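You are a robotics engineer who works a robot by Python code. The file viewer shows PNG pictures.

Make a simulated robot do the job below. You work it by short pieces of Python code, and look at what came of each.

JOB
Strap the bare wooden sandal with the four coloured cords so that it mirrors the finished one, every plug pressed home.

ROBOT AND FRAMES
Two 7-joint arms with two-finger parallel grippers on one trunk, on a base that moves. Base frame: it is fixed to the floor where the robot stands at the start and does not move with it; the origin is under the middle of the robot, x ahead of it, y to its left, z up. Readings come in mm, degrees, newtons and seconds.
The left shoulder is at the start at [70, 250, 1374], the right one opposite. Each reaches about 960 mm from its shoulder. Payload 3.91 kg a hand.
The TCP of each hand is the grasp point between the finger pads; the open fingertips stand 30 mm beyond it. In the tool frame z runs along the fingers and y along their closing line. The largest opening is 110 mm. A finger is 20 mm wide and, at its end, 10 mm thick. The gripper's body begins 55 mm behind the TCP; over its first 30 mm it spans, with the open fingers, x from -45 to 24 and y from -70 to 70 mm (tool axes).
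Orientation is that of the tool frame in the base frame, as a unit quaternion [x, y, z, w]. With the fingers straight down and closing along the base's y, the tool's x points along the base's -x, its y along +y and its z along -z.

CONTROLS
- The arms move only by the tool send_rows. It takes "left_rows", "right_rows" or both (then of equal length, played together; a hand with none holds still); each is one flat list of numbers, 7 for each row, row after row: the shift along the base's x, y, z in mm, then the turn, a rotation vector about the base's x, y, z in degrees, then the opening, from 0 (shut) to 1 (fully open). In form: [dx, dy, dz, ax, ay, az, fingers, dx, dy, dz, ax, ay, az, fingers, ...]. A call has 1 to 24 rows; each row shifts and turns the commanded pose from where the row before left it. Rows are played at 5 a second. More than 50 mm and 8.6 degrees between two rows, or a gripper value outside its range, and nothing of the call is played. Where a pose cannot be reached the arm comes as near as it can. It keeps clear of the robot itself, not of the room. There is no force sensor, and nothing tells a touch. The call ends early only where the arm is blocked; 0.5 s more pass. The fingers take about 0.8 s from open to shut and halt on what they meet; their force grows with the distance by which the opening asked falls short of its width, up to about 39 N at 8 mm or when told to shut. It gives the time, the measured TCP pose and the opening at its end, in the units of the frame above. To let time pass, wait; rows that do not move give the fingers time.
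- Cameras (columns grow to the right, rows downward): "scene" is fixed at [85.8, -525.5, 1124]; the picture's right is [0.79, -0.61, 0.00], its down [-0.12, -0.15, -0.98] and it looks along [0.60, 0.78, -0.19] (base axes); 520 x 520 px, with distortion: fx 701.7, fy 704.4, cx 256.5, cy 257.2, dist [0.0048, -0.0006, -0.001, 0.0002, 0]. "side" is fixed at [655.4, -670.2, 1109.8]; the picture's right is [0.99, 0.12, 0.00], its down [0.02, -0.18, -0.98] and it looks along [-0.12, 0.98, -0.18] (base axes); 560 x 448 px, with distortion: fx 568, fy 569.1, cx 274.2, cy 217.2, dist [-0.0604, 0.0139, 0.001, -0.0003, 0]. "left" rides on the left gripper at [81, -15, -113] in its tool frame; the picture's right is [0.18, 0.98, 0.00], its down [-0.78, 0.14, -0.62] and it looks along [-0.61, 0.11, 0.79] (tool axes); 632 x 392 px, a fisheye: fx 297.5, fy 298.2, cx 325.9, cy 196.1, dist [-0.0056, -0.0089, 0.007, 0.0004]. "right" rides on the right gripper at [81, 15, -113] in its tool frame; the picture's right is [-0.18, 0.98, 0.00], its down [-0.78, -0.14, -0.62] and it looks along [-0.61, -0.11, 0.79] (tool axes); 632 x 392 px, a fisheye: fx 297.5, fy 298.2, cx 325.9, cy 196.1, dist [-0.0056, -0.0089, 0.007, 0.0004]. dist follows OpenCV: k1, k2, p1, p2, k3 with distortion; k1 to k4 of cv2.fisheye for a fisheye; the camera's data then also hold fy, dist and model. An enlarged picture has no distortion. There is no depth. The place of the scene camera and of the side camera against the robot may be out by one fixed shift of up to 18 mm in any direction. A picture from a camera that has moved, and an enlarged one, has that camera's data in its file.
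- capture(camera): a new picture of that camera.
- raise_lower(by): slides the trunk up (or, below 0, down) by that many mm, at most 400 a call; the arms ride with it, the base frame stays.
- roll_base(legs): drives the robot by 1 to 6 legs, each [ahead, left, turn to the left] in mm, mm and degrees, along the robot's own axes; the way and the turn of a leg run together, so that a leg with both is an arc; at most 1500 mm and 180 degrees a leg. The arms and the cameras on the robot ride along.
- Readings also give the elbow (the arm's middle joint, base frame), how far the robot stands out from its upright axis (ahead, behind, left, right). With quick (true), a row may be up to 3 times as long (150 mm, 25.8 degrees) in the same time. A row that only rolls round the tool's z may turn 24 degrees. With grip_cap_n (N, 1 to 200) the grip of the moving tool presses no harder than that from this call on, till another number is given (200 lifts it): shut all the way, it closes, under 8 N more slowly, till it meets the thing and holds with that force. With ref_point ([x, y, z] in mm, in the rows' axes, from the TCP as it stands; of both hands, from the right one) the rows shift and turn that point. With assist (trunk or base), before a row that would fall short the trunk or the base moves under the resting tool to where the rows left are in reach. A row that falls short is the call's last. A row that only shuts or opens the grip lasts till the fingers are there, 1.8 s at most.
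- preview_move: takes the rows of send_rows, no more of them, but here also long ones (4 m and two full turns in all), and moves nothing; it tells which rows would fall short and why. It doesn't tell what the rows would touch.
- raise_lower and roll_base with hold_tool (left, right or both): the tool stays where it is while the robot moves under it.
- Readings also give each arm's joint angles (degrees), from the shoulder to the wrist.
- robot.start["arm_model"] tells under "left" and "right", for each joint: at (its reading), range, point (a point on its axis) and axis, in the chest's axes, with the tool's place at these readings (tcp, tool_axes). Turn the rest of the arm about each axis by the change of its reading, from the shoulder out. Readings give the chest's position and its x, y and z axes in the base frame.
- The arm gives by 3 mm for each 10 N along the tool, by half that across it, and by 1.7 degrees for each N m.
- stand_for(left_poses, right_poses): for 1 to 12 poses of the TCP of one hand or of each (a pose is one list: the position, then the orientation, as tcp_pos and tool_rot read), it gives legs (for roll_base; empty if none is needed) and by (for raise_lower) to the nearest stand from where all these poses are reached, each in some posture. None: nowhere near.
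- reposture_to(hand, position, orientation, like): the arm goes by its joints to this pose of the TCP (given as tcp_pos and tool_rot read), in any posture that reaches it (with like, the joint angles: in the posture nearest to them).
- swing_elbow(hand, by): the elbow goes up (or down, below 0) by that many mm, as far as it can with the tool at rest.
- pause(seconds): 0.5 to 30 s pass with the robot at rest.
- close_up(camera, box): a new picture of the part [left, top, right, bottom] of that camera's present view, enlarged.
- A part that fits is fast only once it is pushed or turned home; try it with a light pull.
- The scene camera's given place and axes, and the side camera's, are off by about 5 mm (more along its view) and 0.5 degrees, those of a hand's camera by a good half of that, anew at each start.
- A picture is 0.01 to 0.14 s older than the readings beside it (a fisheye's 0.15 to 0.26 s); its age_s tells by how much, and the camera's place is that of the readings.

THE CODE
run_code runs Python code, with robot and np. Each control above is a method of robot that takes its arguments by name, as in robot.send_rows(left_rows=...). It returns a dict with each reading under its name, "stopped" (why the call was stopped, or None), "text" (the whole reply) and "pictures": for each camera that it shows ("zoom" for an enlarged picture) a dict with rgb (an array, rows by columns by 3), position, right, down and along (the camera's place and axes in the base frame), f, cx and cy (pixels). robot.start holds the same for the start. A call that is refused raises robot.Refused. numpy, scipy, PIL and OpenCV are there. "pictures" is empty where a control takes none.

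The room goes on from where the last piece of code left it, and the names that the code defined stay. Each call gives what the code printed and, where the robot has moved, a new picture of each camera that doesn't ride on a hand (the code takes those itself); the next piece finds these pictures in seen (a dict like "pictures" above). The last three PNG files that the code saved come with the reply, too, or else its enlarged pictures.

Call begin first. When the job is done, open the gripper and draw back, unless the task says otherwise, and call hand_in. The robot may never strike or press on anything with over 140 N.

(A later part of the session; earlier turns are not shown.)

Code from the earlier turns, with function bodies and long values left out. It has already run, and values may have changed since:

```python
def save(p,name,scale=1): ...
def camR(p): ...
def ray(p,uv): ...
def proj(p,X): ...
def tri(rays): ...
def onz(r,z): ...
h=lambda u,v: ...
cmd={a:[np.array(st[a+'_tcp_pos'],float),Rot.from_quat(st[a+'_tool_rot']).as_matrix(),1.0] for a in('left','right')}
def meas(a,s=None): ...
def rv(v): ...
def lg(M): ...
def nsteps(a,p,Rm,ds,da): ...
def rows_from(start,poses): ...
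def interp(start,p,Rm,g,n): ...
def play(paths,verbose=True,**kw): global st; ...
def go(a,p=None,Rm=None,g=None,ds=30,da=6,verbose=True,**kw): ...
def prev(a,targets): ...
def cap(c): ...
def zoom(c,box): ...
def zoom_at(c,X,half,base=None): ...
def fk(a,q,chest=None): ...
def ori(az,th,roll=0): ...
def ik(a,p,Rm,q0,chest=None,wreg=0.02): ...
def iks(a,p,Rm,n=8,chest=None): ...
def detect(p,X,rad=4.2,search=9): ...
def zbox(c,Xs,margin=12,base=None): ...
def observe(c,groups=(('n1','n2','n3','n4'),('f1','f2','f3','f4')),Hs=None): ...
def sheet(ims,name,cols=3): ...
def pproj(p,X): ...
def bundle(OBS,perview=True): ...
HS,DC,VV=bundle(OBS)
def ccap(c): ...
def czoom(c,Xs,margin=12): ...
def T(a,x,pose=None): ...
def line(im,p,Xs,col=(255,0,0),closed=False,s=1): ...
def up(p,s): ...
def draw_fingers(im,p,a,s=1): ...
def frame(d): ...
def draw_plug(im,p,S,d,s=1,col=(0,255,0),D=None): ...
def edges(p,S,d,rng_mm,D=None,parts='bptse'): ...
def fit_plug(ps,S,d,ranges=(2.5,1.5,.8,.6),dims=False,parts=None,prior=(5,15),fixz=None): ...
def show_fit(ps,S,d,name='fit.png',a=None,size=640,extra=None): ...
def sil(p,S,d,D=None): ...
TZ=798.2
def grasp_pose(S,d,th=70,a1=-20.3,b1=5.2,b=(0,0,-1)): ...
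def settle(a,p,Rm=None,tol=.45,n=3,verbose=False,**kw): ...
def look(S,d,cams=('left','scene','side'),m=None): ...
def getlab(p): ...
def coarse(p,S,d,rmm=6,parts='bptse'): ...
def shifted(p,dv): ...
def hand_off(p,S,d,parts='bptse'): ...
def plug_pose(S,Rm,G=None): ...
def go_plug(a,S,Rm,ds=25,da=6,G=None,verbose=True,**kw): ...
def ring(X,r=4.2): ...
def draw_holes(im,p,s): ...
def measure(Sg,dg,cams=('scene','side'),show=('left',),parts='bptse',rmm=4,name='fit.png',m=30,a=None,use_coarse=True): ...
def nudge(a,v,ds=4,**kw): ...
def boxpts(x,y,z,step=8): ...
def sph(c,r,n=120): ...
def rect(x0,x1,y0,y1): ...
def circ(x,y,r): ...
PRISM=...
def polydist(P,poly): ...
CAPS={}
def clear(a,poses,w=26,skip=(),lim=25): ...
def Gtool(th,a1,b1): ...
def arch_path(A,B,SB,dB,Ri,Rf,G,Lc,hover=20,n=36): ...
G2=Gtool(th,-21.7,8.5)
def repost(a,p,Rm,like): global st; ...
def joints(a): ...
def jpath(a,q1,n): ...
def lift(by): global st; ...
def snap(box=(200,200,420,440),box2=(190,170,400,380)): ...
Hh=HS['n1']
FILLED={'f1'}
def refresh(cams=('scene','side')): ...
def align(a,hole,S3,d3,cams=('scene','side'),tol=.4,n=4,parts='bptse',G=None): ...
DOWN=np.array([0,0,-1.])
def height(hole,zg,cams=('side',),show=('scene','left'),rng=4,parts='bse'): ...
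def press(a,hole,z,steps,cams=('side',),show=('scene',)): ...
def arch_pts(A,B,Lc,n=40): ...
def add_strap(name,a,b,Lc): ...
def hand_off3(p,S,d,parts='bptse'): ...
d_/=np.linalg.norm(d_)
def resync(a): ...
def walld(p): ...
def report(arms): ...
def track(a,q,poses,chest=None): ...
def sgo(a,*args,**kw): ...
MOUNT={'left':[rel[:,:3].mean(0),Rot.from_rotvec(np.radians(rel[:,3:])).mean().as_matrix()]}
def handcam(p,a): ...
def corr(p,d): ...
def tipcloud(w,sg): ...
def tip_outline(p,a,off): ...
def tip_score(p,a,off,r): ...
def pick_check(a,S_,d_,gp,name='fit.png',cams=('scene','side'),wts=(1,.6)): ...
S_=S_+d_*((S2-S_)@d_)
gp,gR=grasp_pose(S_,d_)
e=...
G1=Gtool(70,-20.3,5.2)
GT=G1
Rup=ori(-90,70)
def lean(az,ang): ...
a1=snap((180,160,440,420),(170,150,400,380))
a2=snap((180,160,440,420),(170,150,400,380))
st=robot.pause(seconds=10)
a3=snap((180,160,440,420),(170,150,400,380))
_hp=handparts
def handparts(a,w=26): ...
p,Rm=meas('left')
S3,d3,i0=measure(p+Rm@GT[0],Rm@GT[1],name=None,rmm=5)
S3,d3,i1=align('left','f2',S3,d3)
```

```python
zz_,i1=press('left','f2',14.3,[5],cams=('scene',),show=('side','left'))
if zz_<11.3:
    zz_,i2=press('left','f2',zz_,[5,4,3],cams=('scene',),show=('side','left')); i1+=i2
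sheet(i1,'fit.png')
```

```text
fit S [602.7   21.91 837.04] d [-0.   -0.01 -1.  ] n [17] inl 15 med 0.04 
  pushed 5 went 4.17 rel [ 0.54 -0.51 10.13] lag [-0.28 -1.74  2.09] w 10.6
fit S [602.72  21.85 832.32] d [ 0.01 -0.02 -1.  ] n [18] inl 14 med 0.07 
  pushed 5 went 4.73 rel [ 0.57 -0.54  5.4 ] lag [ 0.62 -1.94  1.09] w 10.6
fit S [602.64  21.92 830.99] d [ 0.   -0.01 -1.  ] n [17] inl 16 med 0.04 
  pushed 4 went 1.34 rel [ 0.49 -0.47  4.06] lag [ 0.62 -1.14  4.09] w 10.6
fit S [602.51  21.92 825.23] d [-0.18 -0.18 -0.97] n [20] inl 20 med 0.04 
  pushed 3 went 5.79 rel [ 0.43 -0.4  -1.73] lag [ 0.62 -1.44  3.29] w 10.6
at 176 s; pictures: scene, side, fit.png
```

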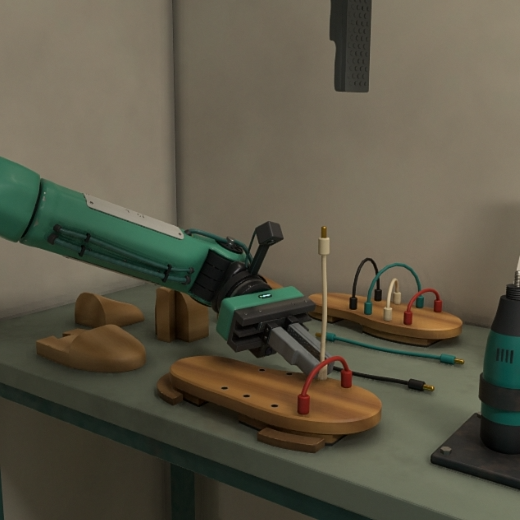

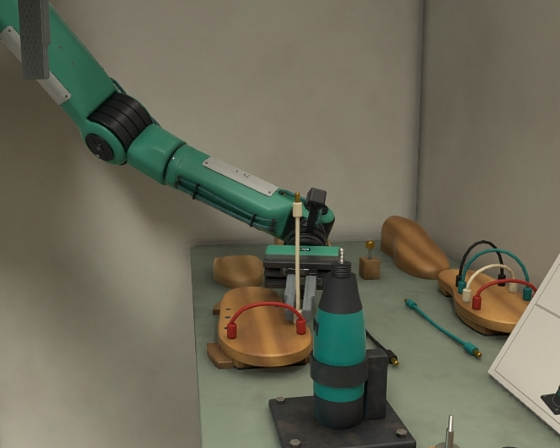

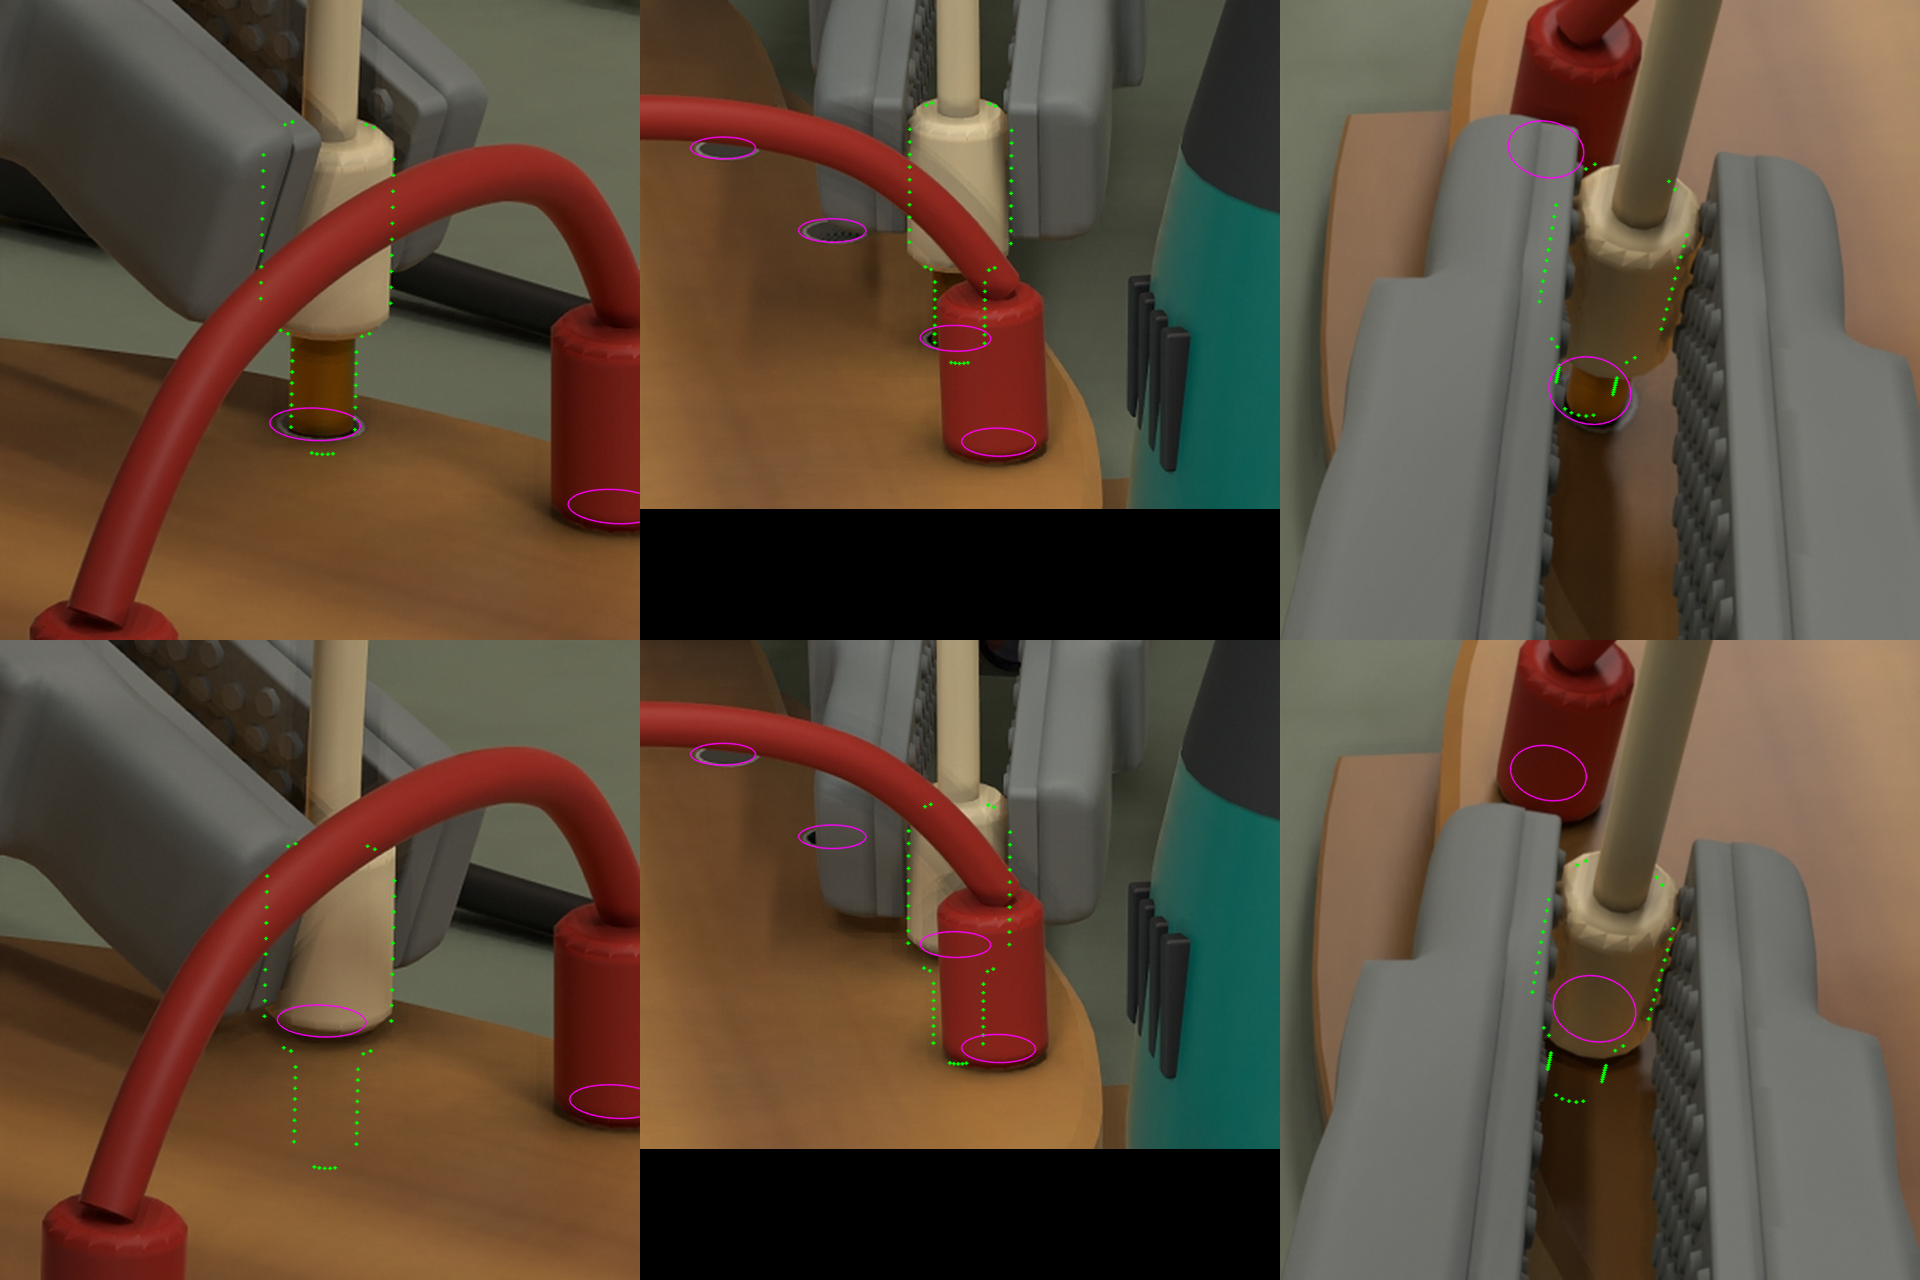

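```python
ST,dT,_=measure(HS['f2']+[0,0,162],np.array([0,0,1.]),show=(),rmm=12,name=None)
for dz in(2.5,1.5):
    nudge('left',[0,0,-dz],ds=2)
    ST,dT,_=measure(ST,dT,show=(),name=None)
S3,i1=height('f2',0.,cams=('scene',),show=('side','left'),rng=1); print(S3-HS['f2'])
def release(a,back=35,ease=5.5,g=0.22):
    nudge(a,[0,0,ease],ds=2,verbose=False); go(a,g=g,verbose=False); nudge(a,[0,0,2],verbose=False)
    go(a,cmd[a][0]-back*cmd[a][1][:,2]+[0,0,2],ds=10)
release('left')
FILLED.add('f2'); refresh()
S3,d3,i2=measure(HS['f2'],DOWN,parts='bse',name=None,rmm=1.5); print('rel',S3-HS['f2'])
SB,dB,_=measure(ST,dT,show=(),name=None,rmm=10); print(np.linalg.norm(SB-S3)-36)
sheet(i1+i2,'fit.png')
```

```text
fit S [600.96  21.6  987.57] d [-0.01  0.01  1.  ] n [49, 49] inl 85 med 0.03 
left t 176.6 tcp [602.5  48.3 848.5] err [ 0.72 -0.54  4.09] rot err [-0.59 -0.11  0.27] w 10.6 J [29, 24, -37, 50, -66, 74, -109] elb [266, 275, 1070] wall 252
fit S [600.88  21.67 986.69] d [-0.01  0.01  1.  ] n [49, 49] inl 88 med 0.02 
left t 176.9 tcp [602.5  48.4 848.4] err [ 0.72 -0.44  5.49] rot err [-0.77 -0.15  0.21] w 10.6 J [29, 24, -37, 50, -66, 74, -109] elb [264, 273, 1067] wall 253
fit S [600.88  21.66 986.67] d [-0.01  0.01  1.  ] n [49, 49] inl 86 med 0.02 
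fit S [602.5   21.94 827.03] d [ 0.04  0.04 -1.  ] n [20] inl 19 med 0.02 
[ 0.41 -0.39  0.07]
left t 180.0 tcp [600.6  80.7 864.1] err [-1.18 -1.03 -0.28] rot err [-0.19  0.07  0.25] w 24.8 J [29, 27, -36, 52, -65, 75, -108] elb [258, 291, 1078] wall 234
sandal shift [ 0.95 -0.32 -0.03] n [('sc', 'n2'), ('sc', 'n3'), ('sc', 'n4'), ('sc', 'f3'), ('sc', 'f4'), ('si', 'n3'), ('si', 'n4'), ('si', 'f3')] rms 0.02
fit S [602.41  21.82 826.81] d [-0.  0. -1.] n [25, 20] inl 40 med 0.02 
rel [ 0.03 -0.12 -0.12]
fit S [600.88  21.67 986.75] d [-0.01  0.01  1.  ] n [49, 49] inl 94 med 0.03 
123.94866256048405
at 180 s; pictures: scene, side, fit.png
```

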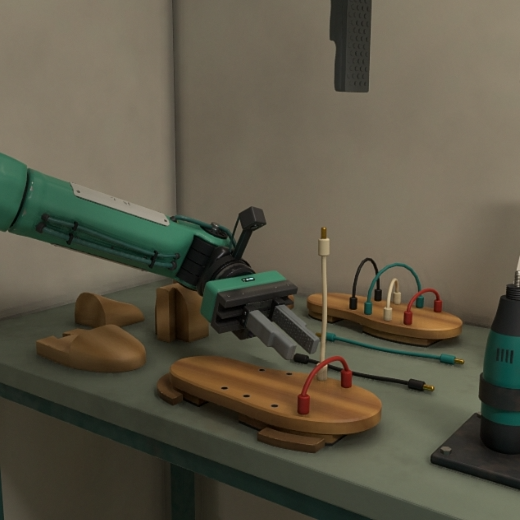

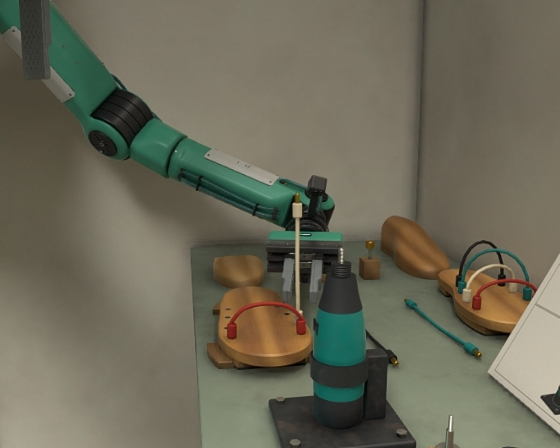

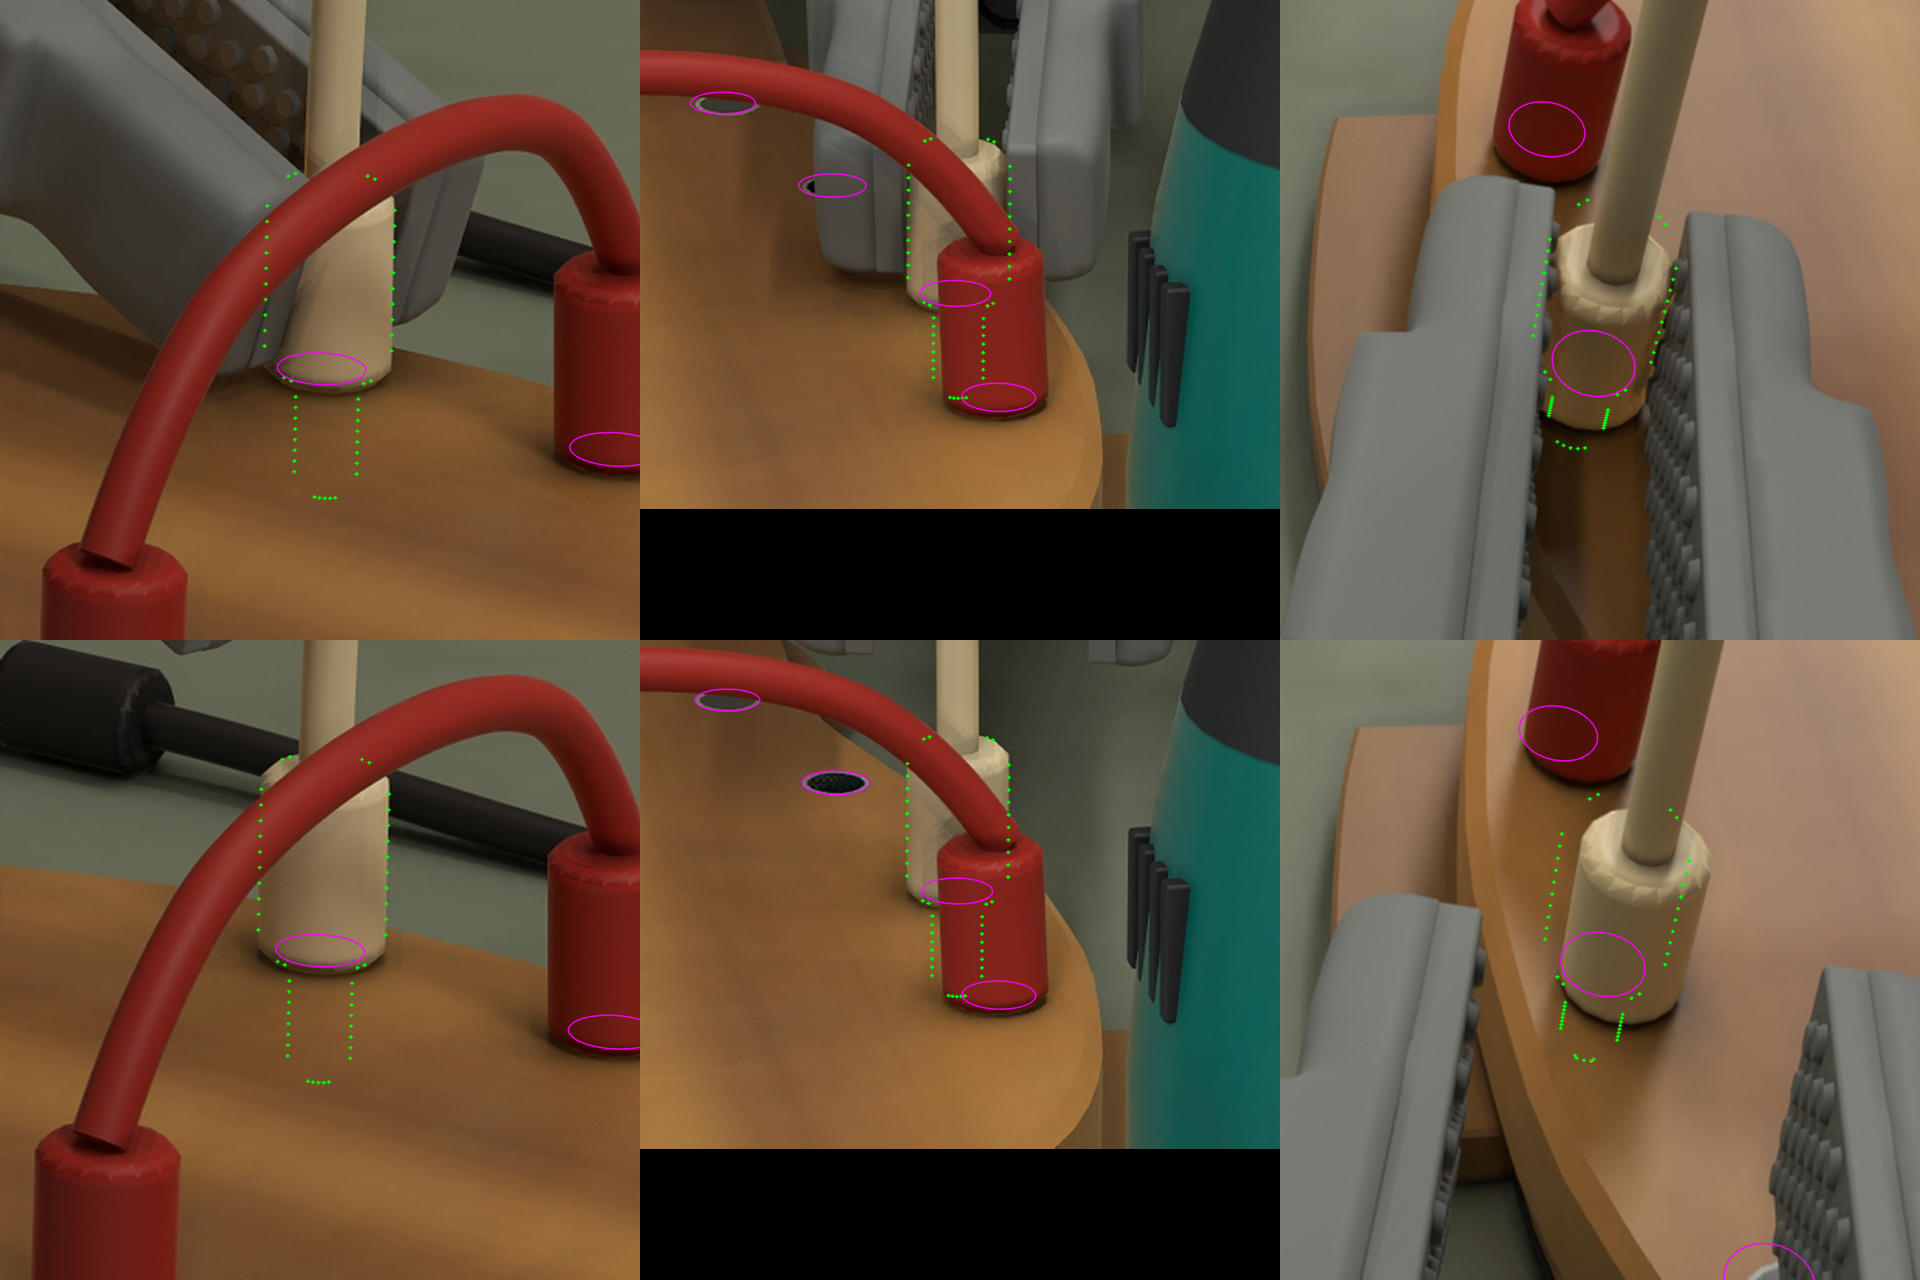

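```python
def plan2(A,B,SB,dB,Lc,th,azi,azf,b1,hover=24,Ri=None):
    a1=-1.7-20*np.sin(np.radians(th)); G=Gtool(th,a1,b1); b=np.array([np.cos(np.radians(azi)),np.sin(np.radians(azi)),0])
    gp,R_=grasp_pose(SB,dB,th,a1,b1,b=b); Ri=R_ if Ri is None else Ri; Rf=ori(azf,th)
    P=arch_path(HS[A],HS[B],SB,dB,Ri,Rf,G,Lc,hover=hover)
    return dict(G=G,b=b,gp=gp,Ri=Ri,Rf=Rf,P=P,fin=(HS[B]-Rf@G[0],Rf),a1=a1)
PRISM['cords']=(np.array([[655,160],[715,-45],[840,-10],[760,215]],float),TZ,810)
for th,azi,azf in((64,-100,-85),):
    pl=plan2('f2','n3',SB,dB,122,th,azi,azf,10)
    clear('left',[(pl['gp']-28*pl['b'],pl['Ri'])]+pl['P']+[pl['fin']],w=14)
    for dz in(0,-150):
        print('trunk',dz); ch=np.array(st['chest position'])+[0,0,dz]
        track('left',np.array([39,18,-64,51,-30,84,60.]),[(pl['gp']-28*pl['b'],pl['Ri'])]+[p[:2] for p in pl['P'][::9]]+[pl['fin']],ch)
```

```text
twist [ 8.16  0.17 -4.98] 9.560052778577642
clearances [(('tips', 'sandal'), (1.6, 38)), (('box', 'sandal'), (5.8, 38)), (('wrist', 'mid'), (9.1, 0)), (('cam', 'table'), (10.7, 2)), (('fing', 'sandal'), (14.1, 38)), (('cam', 'cords'), (14.8, 6)), (('cam', 'sandal'), (16.5, 1)), (('box', 'cradle2'), (20.8, 38)), (('cam', 'cradle2'), (21.2, 0)), (('body', 'sandal'), (23.4, 38))]
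trunk 0
   [610.  71. 963.] [ 46.  15. -74.  14.  -0. 115.  55.] err 2.2 margin 0 elbow [ 357.  209. 1120.] wall 340
   [605.  43. 963.] [ 45.  16. -69.  21.  -5. 110.  56.] err 0.0 margin 5 elbow [ 349.  214. 1113.] wall 333
   [572.  47. 955.] [ 53.  18. -98.  24.  -0. 115.   5.] err 3.9 margin 0 elbow [ 376.  227. 1149.] wall 328
   [544.  51. 935.] [ 53.  29. -89.  46. -26.  96. -33.] err 0.0 margin 19 elbow [ 358.  299. 1170.] wall 254
   [523.  54. 906.] [ 44.  41. -75.  69. -46.  70. -61.] err 0.0 margin 45 elbow [ 293.  368. 1161.] wall 170
   [504.  56. 875.] [ 20.  43. -50.  82. -61.  51. -97.] err 0.0 margin 62 elbow [ 186.  382. 1103.] wall 127
   [504.  56. 851.] [ 18.  40. -47.  78. -63.  53. -99.] err 0.0 margin 62 elbow [ 182.  366. 1088.] wall 142
trunk -150
   [610.  71. 963.] [ 44.  36. -61.  61.  -3.  89.  68.] err 0.0 margin 26 elbow [ 309.  345. 1003.] wall 196
   [605.  43. 963.] [ 44.  35. -62.  64.  -3.  86.  68.] err 0.0 margin 29 elbow [309. 339. 998.] wall 202
   [572.  47. 955.] [ 55.  36. -77.  61.  -9.  99.  23.] err 0.0 margin 16 elbow [ 347.  341. 1045.] wall 210
   [544.  51. 935.] [ 62.  42. -85.  72. -23.  89. -17.] err 0.0 margin 26 elbow [ 344.  375. 1089.] wall 177
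   [523.  54. 906.] [ 53.  51. -74.  89. -44.  69. -45.] err 0.0 margin 46 elbow [ 288.  420. 1079.] wall 118
   [504.  56. 875.] [ 28.  55. -52. 103. -61.  47. -78.] err 0.0 margin 41 elbow [ 196.  441. 1028.] wall 73
   [504.  56. 851.] [ 26.  53. -51. 100. -62.  47. -80.] err 0.0 margin 44 elbow [ 193.  433. 1015.] wall 80
at 180 s; pictures: none, as the robot has not moved
```

```python
th,azi,azf,b1=64,-88,-75,10
pl=plan2('f2','n3',SB,dB,122,th,azi,azf,b1)
CAPS['stand']=(HS['f2']+np.outer(np.linspace(0,172,50),[0,0,1]),6)
pre=pl['gp']-30*pl['b']+[0,0,60]
clear('left',pl['P']+[pl['fin']],w=14,skip=('stand',))
ch=np.array(st['chest position'])+[0,0,-80]
track('left',np.array([39,18,-64,51,-30,84,60.]),[(pre,pl['Ri'])]+[p[:2] for p in pl['P'][::9]]+[pl['fin']],ch)
sgo('left',[598,95,1090],ori(-85,85),g=0.3)
lift(-80)
def roll_path(a,p,Rm,sign=-1):
    """roll about the tool's z the given way round, to p, Rm"""
    p0,R_0,g=cmd[a]; z0,z1=R_0[:,2],Rm[:,2]; ax=np.cross(z0,z1); ang=np.degrees(np.arctan2(np.linalg.norm(ax),z0@z1)); w=ax/(np.linalg.norm(ax)+1e-12)*ang
    r=lg((rv(w)@R_0).T@Rm)[2]
    if r*sign<0: r+=360*sign
    n=int(np.ceil(max(np.hypot(r,ang)/7,np.linalg.norm(p-p0)/25)))
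    return [(p0+(p-p0)*i/n,rv(w*i/n)@R_0@rv([0,0,r*i/n]),g) for i in range(1,n+1)]
RP=roll_path('left',pre,pl['Ri']); clear('left',RP,w=34)
```

```text
twist [ 27.93   0.19 -14.63] 31.527943217477546
clearances [(('cam', 'sandal'), (-2.9, 0)), (('tips', 'sandal'), (1.6, 37)), (('box', 'sandal'), (5.8, 37)), (('cam', 'table'), (8.2, 2)), (('cam', 'cradle2'), (11.3, 0)), (('fing', 'sandal'), (14.1, 37)), (('cam', 'cords'), (14.8, 7)), (('box', 'cradle2'), (20.8, 37)), (('body', 'sandal'), (23.4, 37)), (('wrist', 'table'), (24.8, 3))]
   [ 599.   73. 1023.] [ 36.  40. -54.  71.  -2.  77.  63.] err 0.0 margin 38 elbow [ 265.  366. 1055.] wall 164
   [600.  43. 963.] [ 36.  33. -58.  61.  -3.  80.  58.] err 0.0 margin 35 elbow [ 279.  328. 1032.] wall 205
   [570.  48. 954.] [ 49.  30. -77.  49.  -8. 103.  15.] err 0.0 margin 12 elbow [ 342.  307. 1076.] wall 242
   [544.  51. 934.] [ 57.  37. -87.  62. -24.  92. -25.] err 0.0 margin 23 elbow [ 350.  346. 1127.] wall 207
   [522.  53. 908.] [ 47.  48. -72.  85. -50.  65. -47.] err 0.0 margin 50 elbow [ 279.  407. 1117.] wall 128
   [500.  55. 875.] [ 19.  51. -49. 100. -66.  37. -79.] err 0.0 margin 44 elbow [ 166.  426. 1062.] wall 80
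   [500.  55. 851.] [ 17.  49. -48.  96. -66.  38. -82.] err 0.0 margin 48 elbow [ 162.  415. 1047.] wall 89
left t 182.1 tcp [ 596.9   95.2 1090.4] err [-1.1  0.2  0.4] rot err [0.16 0.13 0.05] w 32.4 J [24, 39, -24, 84, -53, 70, -84] elb [215, 366, 1100] wall 150
trunk -78.5 None
left t 183.6 tcp [ 596.2   94.9 1011.8] err [-1.8 -0.1  0.3] rot err [-0.07  0.12  0.05] w 32.4 J [24, 39, -24, 84, -53, 70, -84] elb [218, 366, 1019] wall 151
right t 183.6 tcp [ 399.7 -274.  1077.7] err [1.1 2.  0.6] rot err [-0.11  0.    0.  ] w 110.2 J [73, 44, -79, 133, -99, 98, -92] elb [363, -641, 1219] wall 1160
clearances [(('tips', 'stand'), (16.0, 17))]
at 184 s; pictures: scene, side
```

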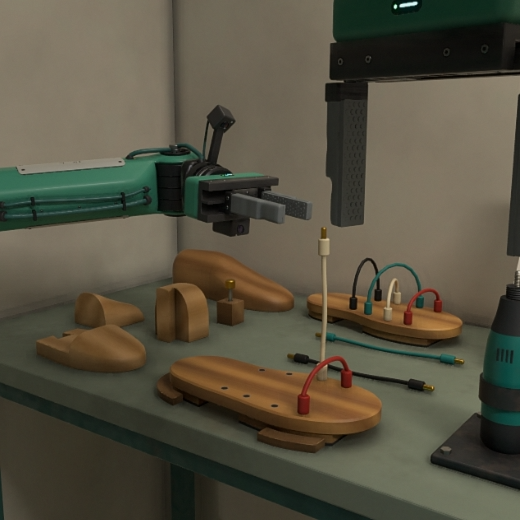

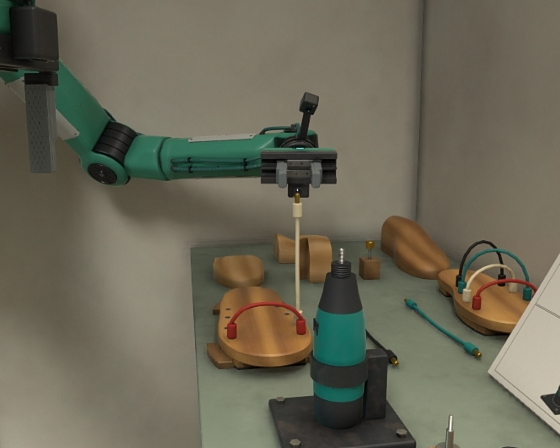

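```python
go('right',cmd['right'][0]+[-20,-40,170])
th,azi,azf,b1=65,-97,-78,10
pl=plan2('f2','n3',SB,dB,122,th,azi,azf,b1)
pre=pl['gp']-36*pl['b']+[0,0,60]
clear('left',pl['P']+[pl['fin']],w=14,skip=('stand',))
RP=roll_path('left',pre,pl['Ri']); clear('left',RP,w=34)
play({'left':RP})
path=[(pl['gp']-22*pl['b']+[0,0,25],pl['Ri']),(pl['gp']+[0,0,10],pl['Ri'])]
clear('left',path,w=34)
prev('left',path+[p[:2] for p in pl['P'][::3]]+[pl['fin']])
```

```text
right t 186.0 tcp [ 377.4 -315.3 1246.6] err [-1.2  0.7 -0.5] rot err [-0.11  0.    0.  ] w 110.2 J [97, 50, -71, 134, -70, 104, -92] elb [340, -672, 1342] wall 1183
twist [17.3   0.14 -9.07] 19.537066737516767
clearances [(('tips', 'sandal'), (1.6, 37)), (('box', 'sandal'), (4.2, 37)), (('cam', 'table'), (11.9, 1)), (('cam', 'sandal'), (13.1, 0)), (('fing', 'sandal'), (13.6, 37)), (('cam', 'cords'), (16.1, 6)), (('cam', 'cradle2'), (18.3, 0)), (('box', 'cradle2'), (19.2, 37)), (('body', 'sandal'), (22.1, 37))]
clearances [(('tips', 'stand'), (20.0, 17))]
left t 192.2 tcp [ 607.8   76.7 1021.5] err [-0.47 -2.24 -1.49] rot err [0.06 0.19 0.04] w 32.4 J [40, 37, -56, 64, -6, 87, 68] elb [290, 349, 1061] wall 187
clearances [(('tips', 'stand'), (9.7, 1)), (('cam', 'sandal'), (15.8, 1)), (('fing', 'stand'), (17.1, 1)), (('wrist', 'mid'), (22.3, 0)), (('cam', 'table'), (22.5, 1))]
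every row is in reach
at 192 s; pictures: scene, side
```

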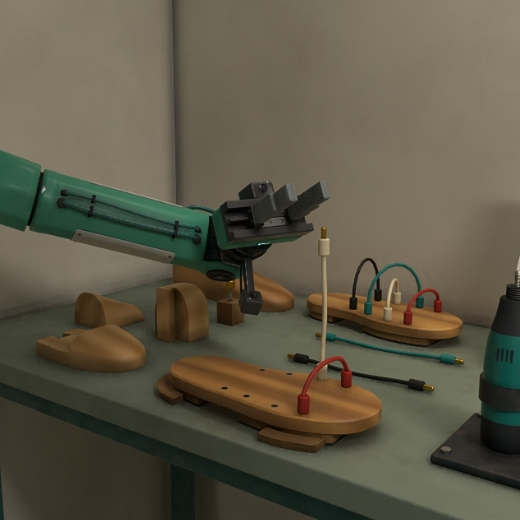

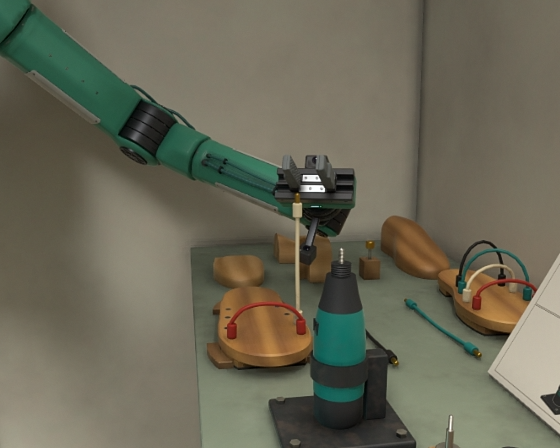

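```python
gp,Ri=pl['gp'],pl['Ri']
sgo('left',gp+[0,0,40],Ri,ds=12)
sgo('left',gp+[0,0,10],Ri,ds=8)
SB,dB,_=measure(SB,dB,show=(),name=None)
e,i1=pick_check('left',SB,dB,gp,None,wts=(1,1))
nudge('left',-e,ds=3)
e,i2=pick_check('left',SB,dB,gp,None,wts=(1,1)); sheet(i1+i2,'fit.png')
```

```text
left t 193.4 tcp [ 602.9   42.4 1000.6] err [-0.99 -0.81 -2.39] rot err [ 0.   -0.04 -0.2 ] w 32.4 J [39, 34, -57, 63, -8, 85, 66] elb [293, 332, 1048] wall 204
left t 194.6 tcp [601.8  42.3 971.6] err [-2.09 -0.91 -1.39] rot err [ 0.11 -0.02 -0.09] w 32.4 J [39, 32, -57, 58, -9, 88, 64] elb [296, 321, 1038] wall 216
fit S [600.88  21.67 986.65] d [-0.01  0.01  1.  ] n [49, 49] inl 90 med 0.02 
fit S [600.6   21.87 986.72] d [-0.    0.03  1.  ] n [47] inl 40 med 0.06 
reading off [0.29 0.99 1.28] grid [ 0.5   0.   -1.75] size says 0.1 | true - wanted [-1.8   0.08  9.89]
left t 195.7 tcp [604.8  41.6 962.2] err [-0.89 -1.52 -0.9 ] rot err [ 0.05  0.05 -0.05] w 32.4 J [39, 30, -58, 55, -9, 90, 64] elb [301, 311, 1035] wall 227
fit S [601.53  22.72 984.84] d [-0.01  0.01  1.  ] n [48] inl 46 med 0.03 
reading off [0.21 1.79 0.54] grid [-0.5  -0.75 -1.75] size says 2.1 | true - wanted [ 1.13  0.18 -0.25]
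at 196 s; pictures: scene, side, fit.png
```

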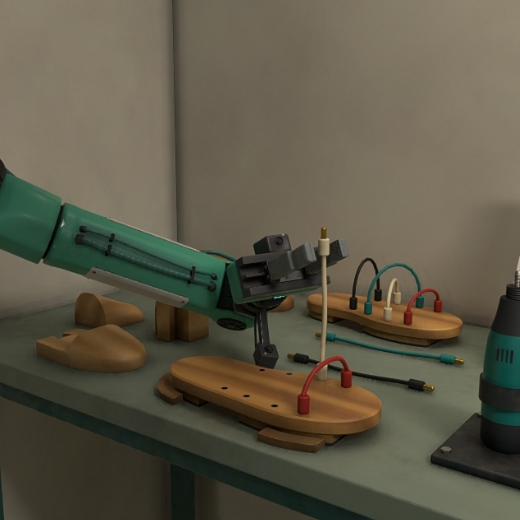

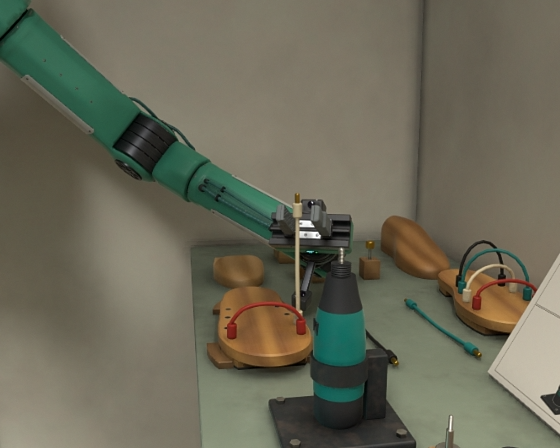

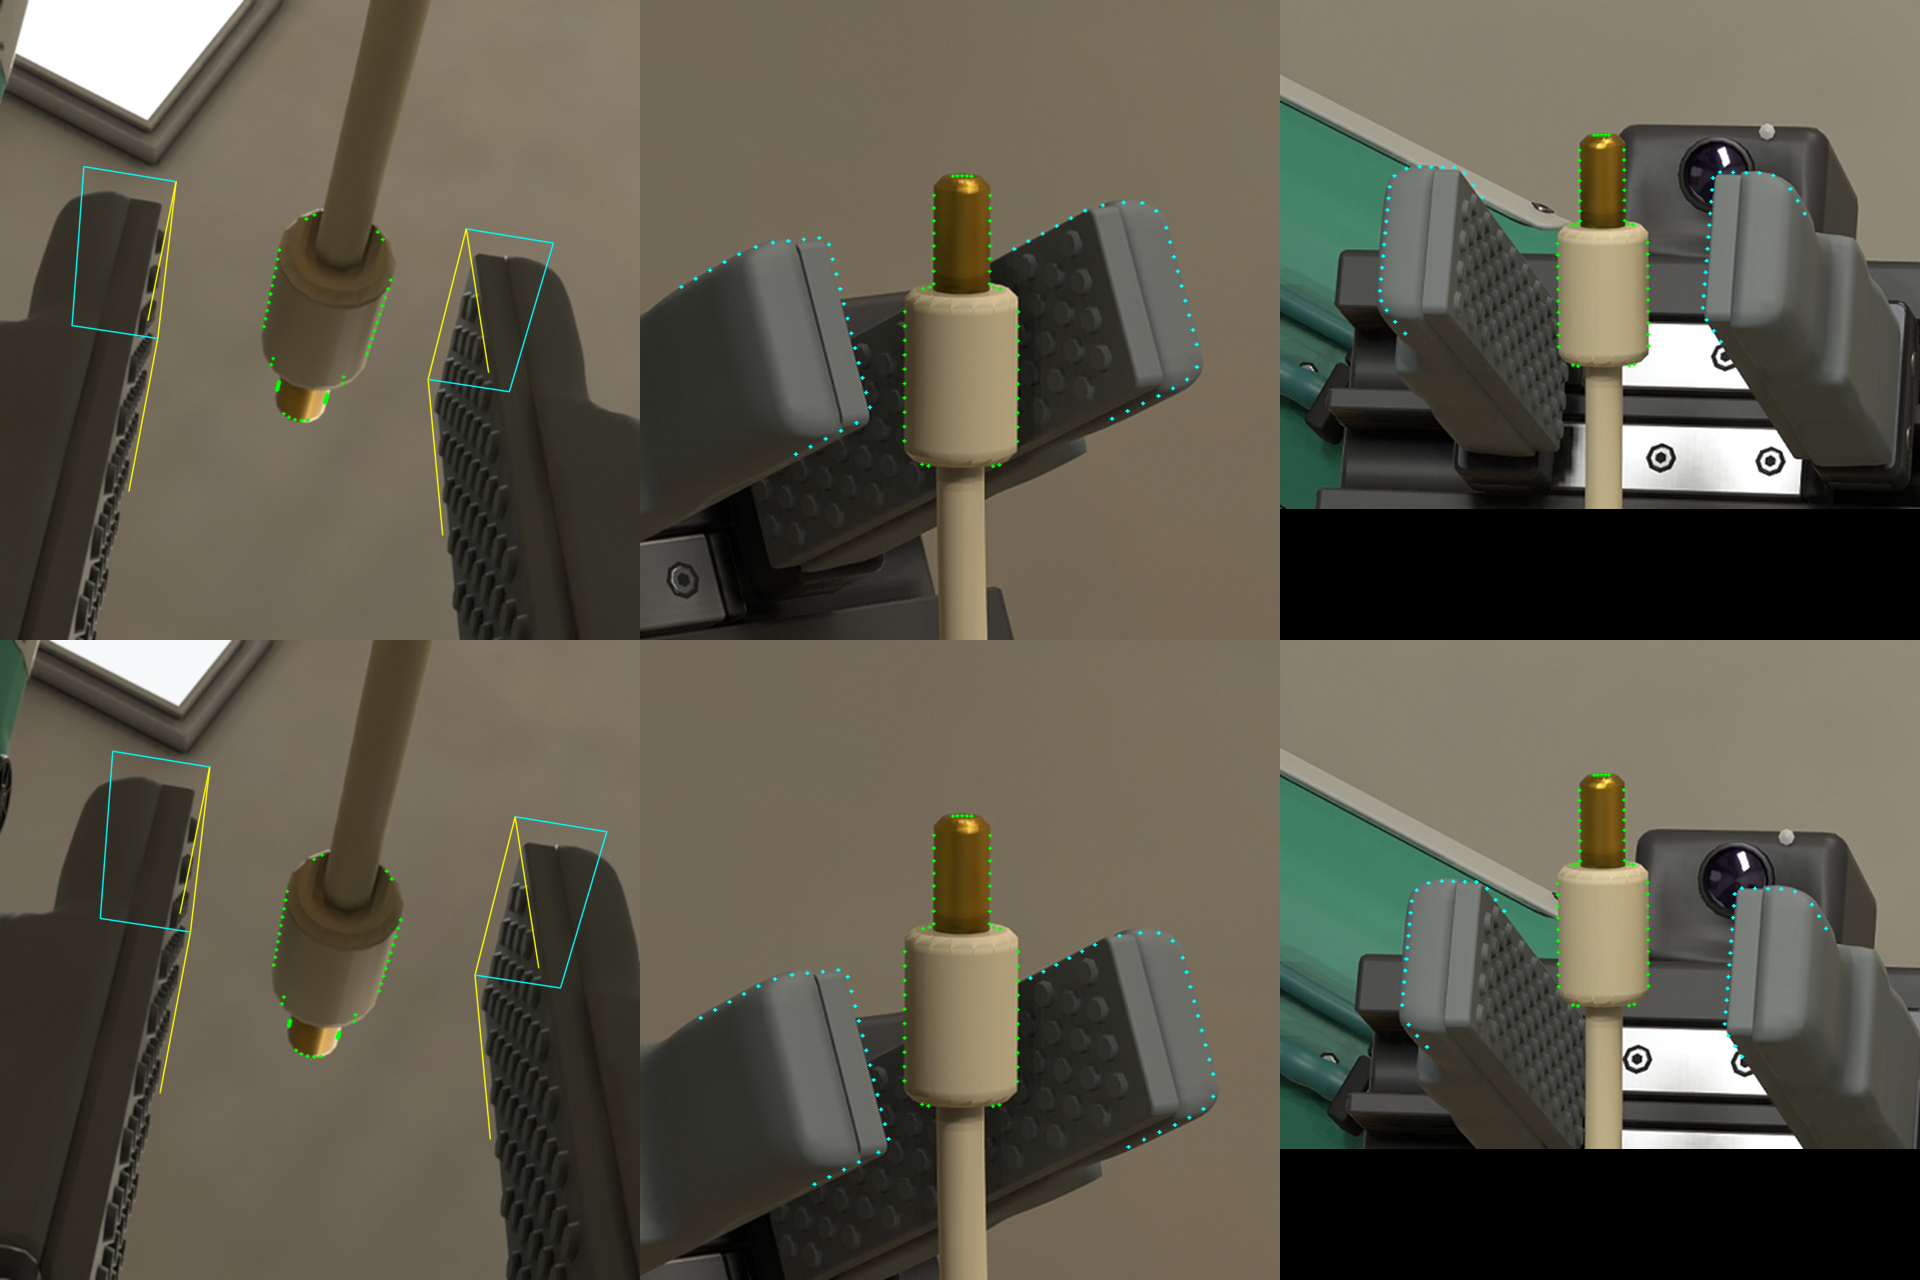

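```python
MOUNT['left'][0]=MOUNT['left'][0]-1.5*MOUNT['left'][1][:,1]
def do_arch(pl,B,stages=6):
    P=pl['P']; off=cmd['left'][0]-P[0][0]; n=len(P)-1
    P=[(p+off*(1-i/n)**2-[0,0,2*np.sin(np.pi*min(1,i/12))],Rm,0.) for i,(p,Rm,g) in enumerate(P)]
    k=n//stages
    for i in range(1,n+1,k):
        play({'left':P[i:i+k]})
        if walld(st['left_elbow'])<105: raise RuntimeError('elbow near wall at %d'%(i+k))
go('left',g=0.)
S3,d3,i1=measure(SB,dB,name=None,m=32); del CAPS['stand']
do_arch(pl,'n3')
Hh=HS['n3']; p,Rm=meas('left'); G2=pl['G']
S3,d3,i2=measure(p+Rm@G2[0],Rm@G2[1],m=32,name=None,rmm=5); print('rel',S3-Hh,'tip',S3+12*d3-Hh)
sheet(i1+i2,'fit.png')
```

```text
left t 196.5 tcp [604.6  42.7 962.1] err [-1.09 -0.42 -1.  ] rot err [ 0.05  0.05 -0.05] w 10.3 J [39, 30, -58, 55, -9, 90, 64] elb [301, 311, 1035] wall 227
fit S [602.17  21.09 986.64] d [0.04 0.06 1.  ] n [41, 49] inl 81 med 0.05 
left t 198.2 tcp [583.   45.  955.7] err [-0.13 -1.1  -1.88] rot err [ 0.1   0.02 -0.11] w 10.3 J [42, 27, -57, 50, -20, 103, 38] elb [319, 292, 1041] wall 249
left t 199.7 tcp [560.   47.9 949.8] err [-1.96 -0.9  -0.51] rot err [-0.05  0.14  0.18] w 10.3 J [43, 29, -56, 54, -34, 105, 13] elb [322, 302, 1052] wall 241
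left t 201.5 tcp [543.3  50.4 934.6] err [-0.42 -0.64 -0.95] rot err [ 0.18 -0.11 -0.07] w 10.3 J [42, 35, -56, 66, -47, 97, -11] elb [302, 333, 1062] wall 206
left t 203.3 tcp [527.8  52.4 914.8] err [-2.3  -0.19 -1.23] rot err [ 0.34 -0.14 -0.03] w 10.3 J [37, 41, -52, 79, -59, 82, -31] elb [268, 368, 1061] wall 163
left t 205.0 tcp [513.3  54.2 897.7] err [-0.59 -0.19  0.04] rot err [-0.11 -0.12  0.16] w 10.3 J [27, 46, -47, 92, -68, 64, -51] elb [213, 402, 1054] wall 116
left t 206.5 tcp [499.7  55.9 873.6] err [-1.77  0.29 -0.99] rot err [-0.02 -0.12  0.2 ] w 10.3 J [13, 47, -39, 99, -70, 46, -79] elb [148, 407, 1033] wall 93
Traceback (most recent call last):
  File "code53", line 12, in <module>
    do_arch(pl,'n3')
    ~~~~~~~^^^^^^^^^
  File "code53", line 9, in do_arch
    if walld(st['left_elbow'])<105: raise RuntimeError('elbow near wall at %d'%(i+k))
                                    ^^^^^^^^^^^^^^^^^^^^^^^^^^^^^^^^^^^^^^^^^^^^^^^^^
RuntimeError: elbow near wall at 37
at 207 s; pictures: scene, side, 627_zoom.png, 629_zoom.png, 631_zoom.png
```

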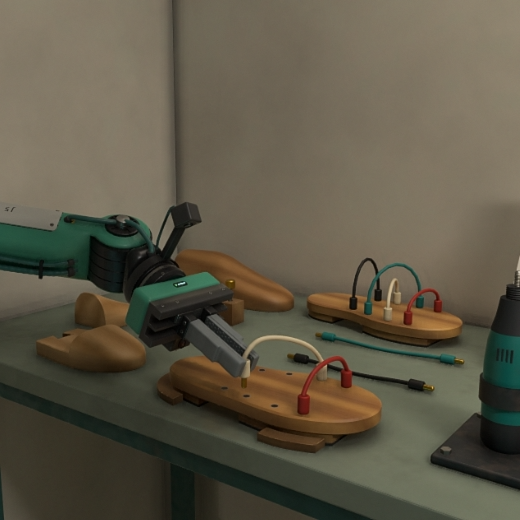

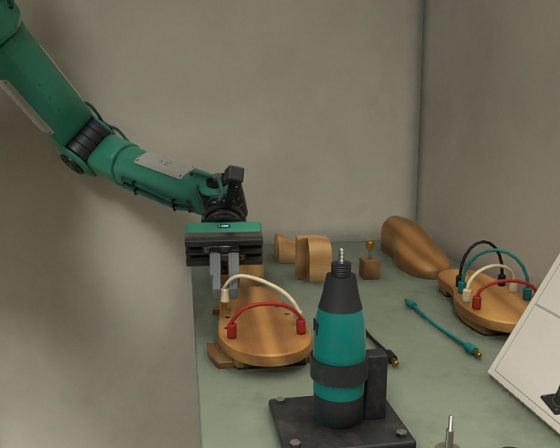

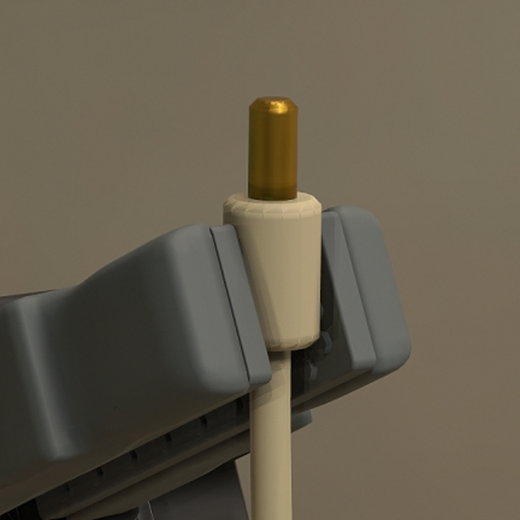

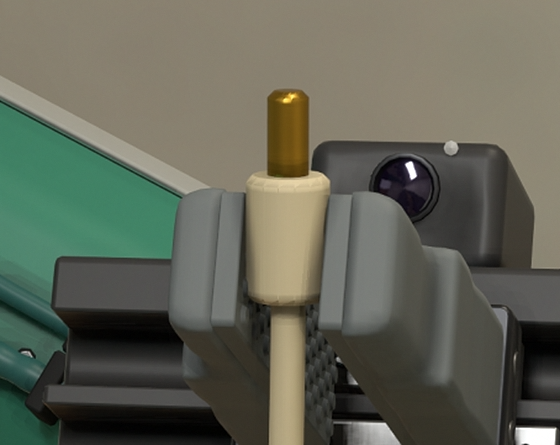

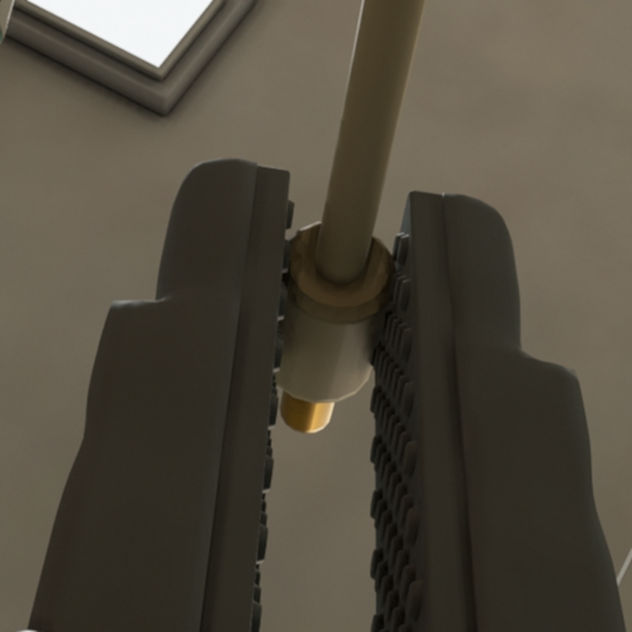

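```python
st=robot.swing_elbow(hand='left',by=-35); report(['left'])
Hh=HS['n3']; p,Rm=meas('left'); G2=pl['G']
S3,d3,i2=measure(p+Rm@G2[0],Rm@G2[1],m=32,name=None,rmm=5); print('rel',S3-Hh,'tip',S3+12*d3-Hh)
sheet(i2,'fit.png')
```

```text
left t 207.3 tcp [498.1  55.3 873.1] err [-3.37 -0.31 -1.49] rot err [-0.08  0.05  0.19] w 10.3 J [6, 40, -26, 99, -80, 54, -76] elb [123, 371, 996] wall 121
fit S [502.22  32.97 849.49] d [-0.02  0.   -1.  ] n [38, 48] inl 82 med 0.04 
rel [-3.8  -1.25 22.56] tip [-3.99 -1.22 10.56]
at 207 s; pictures: scene, side, fit.png
```

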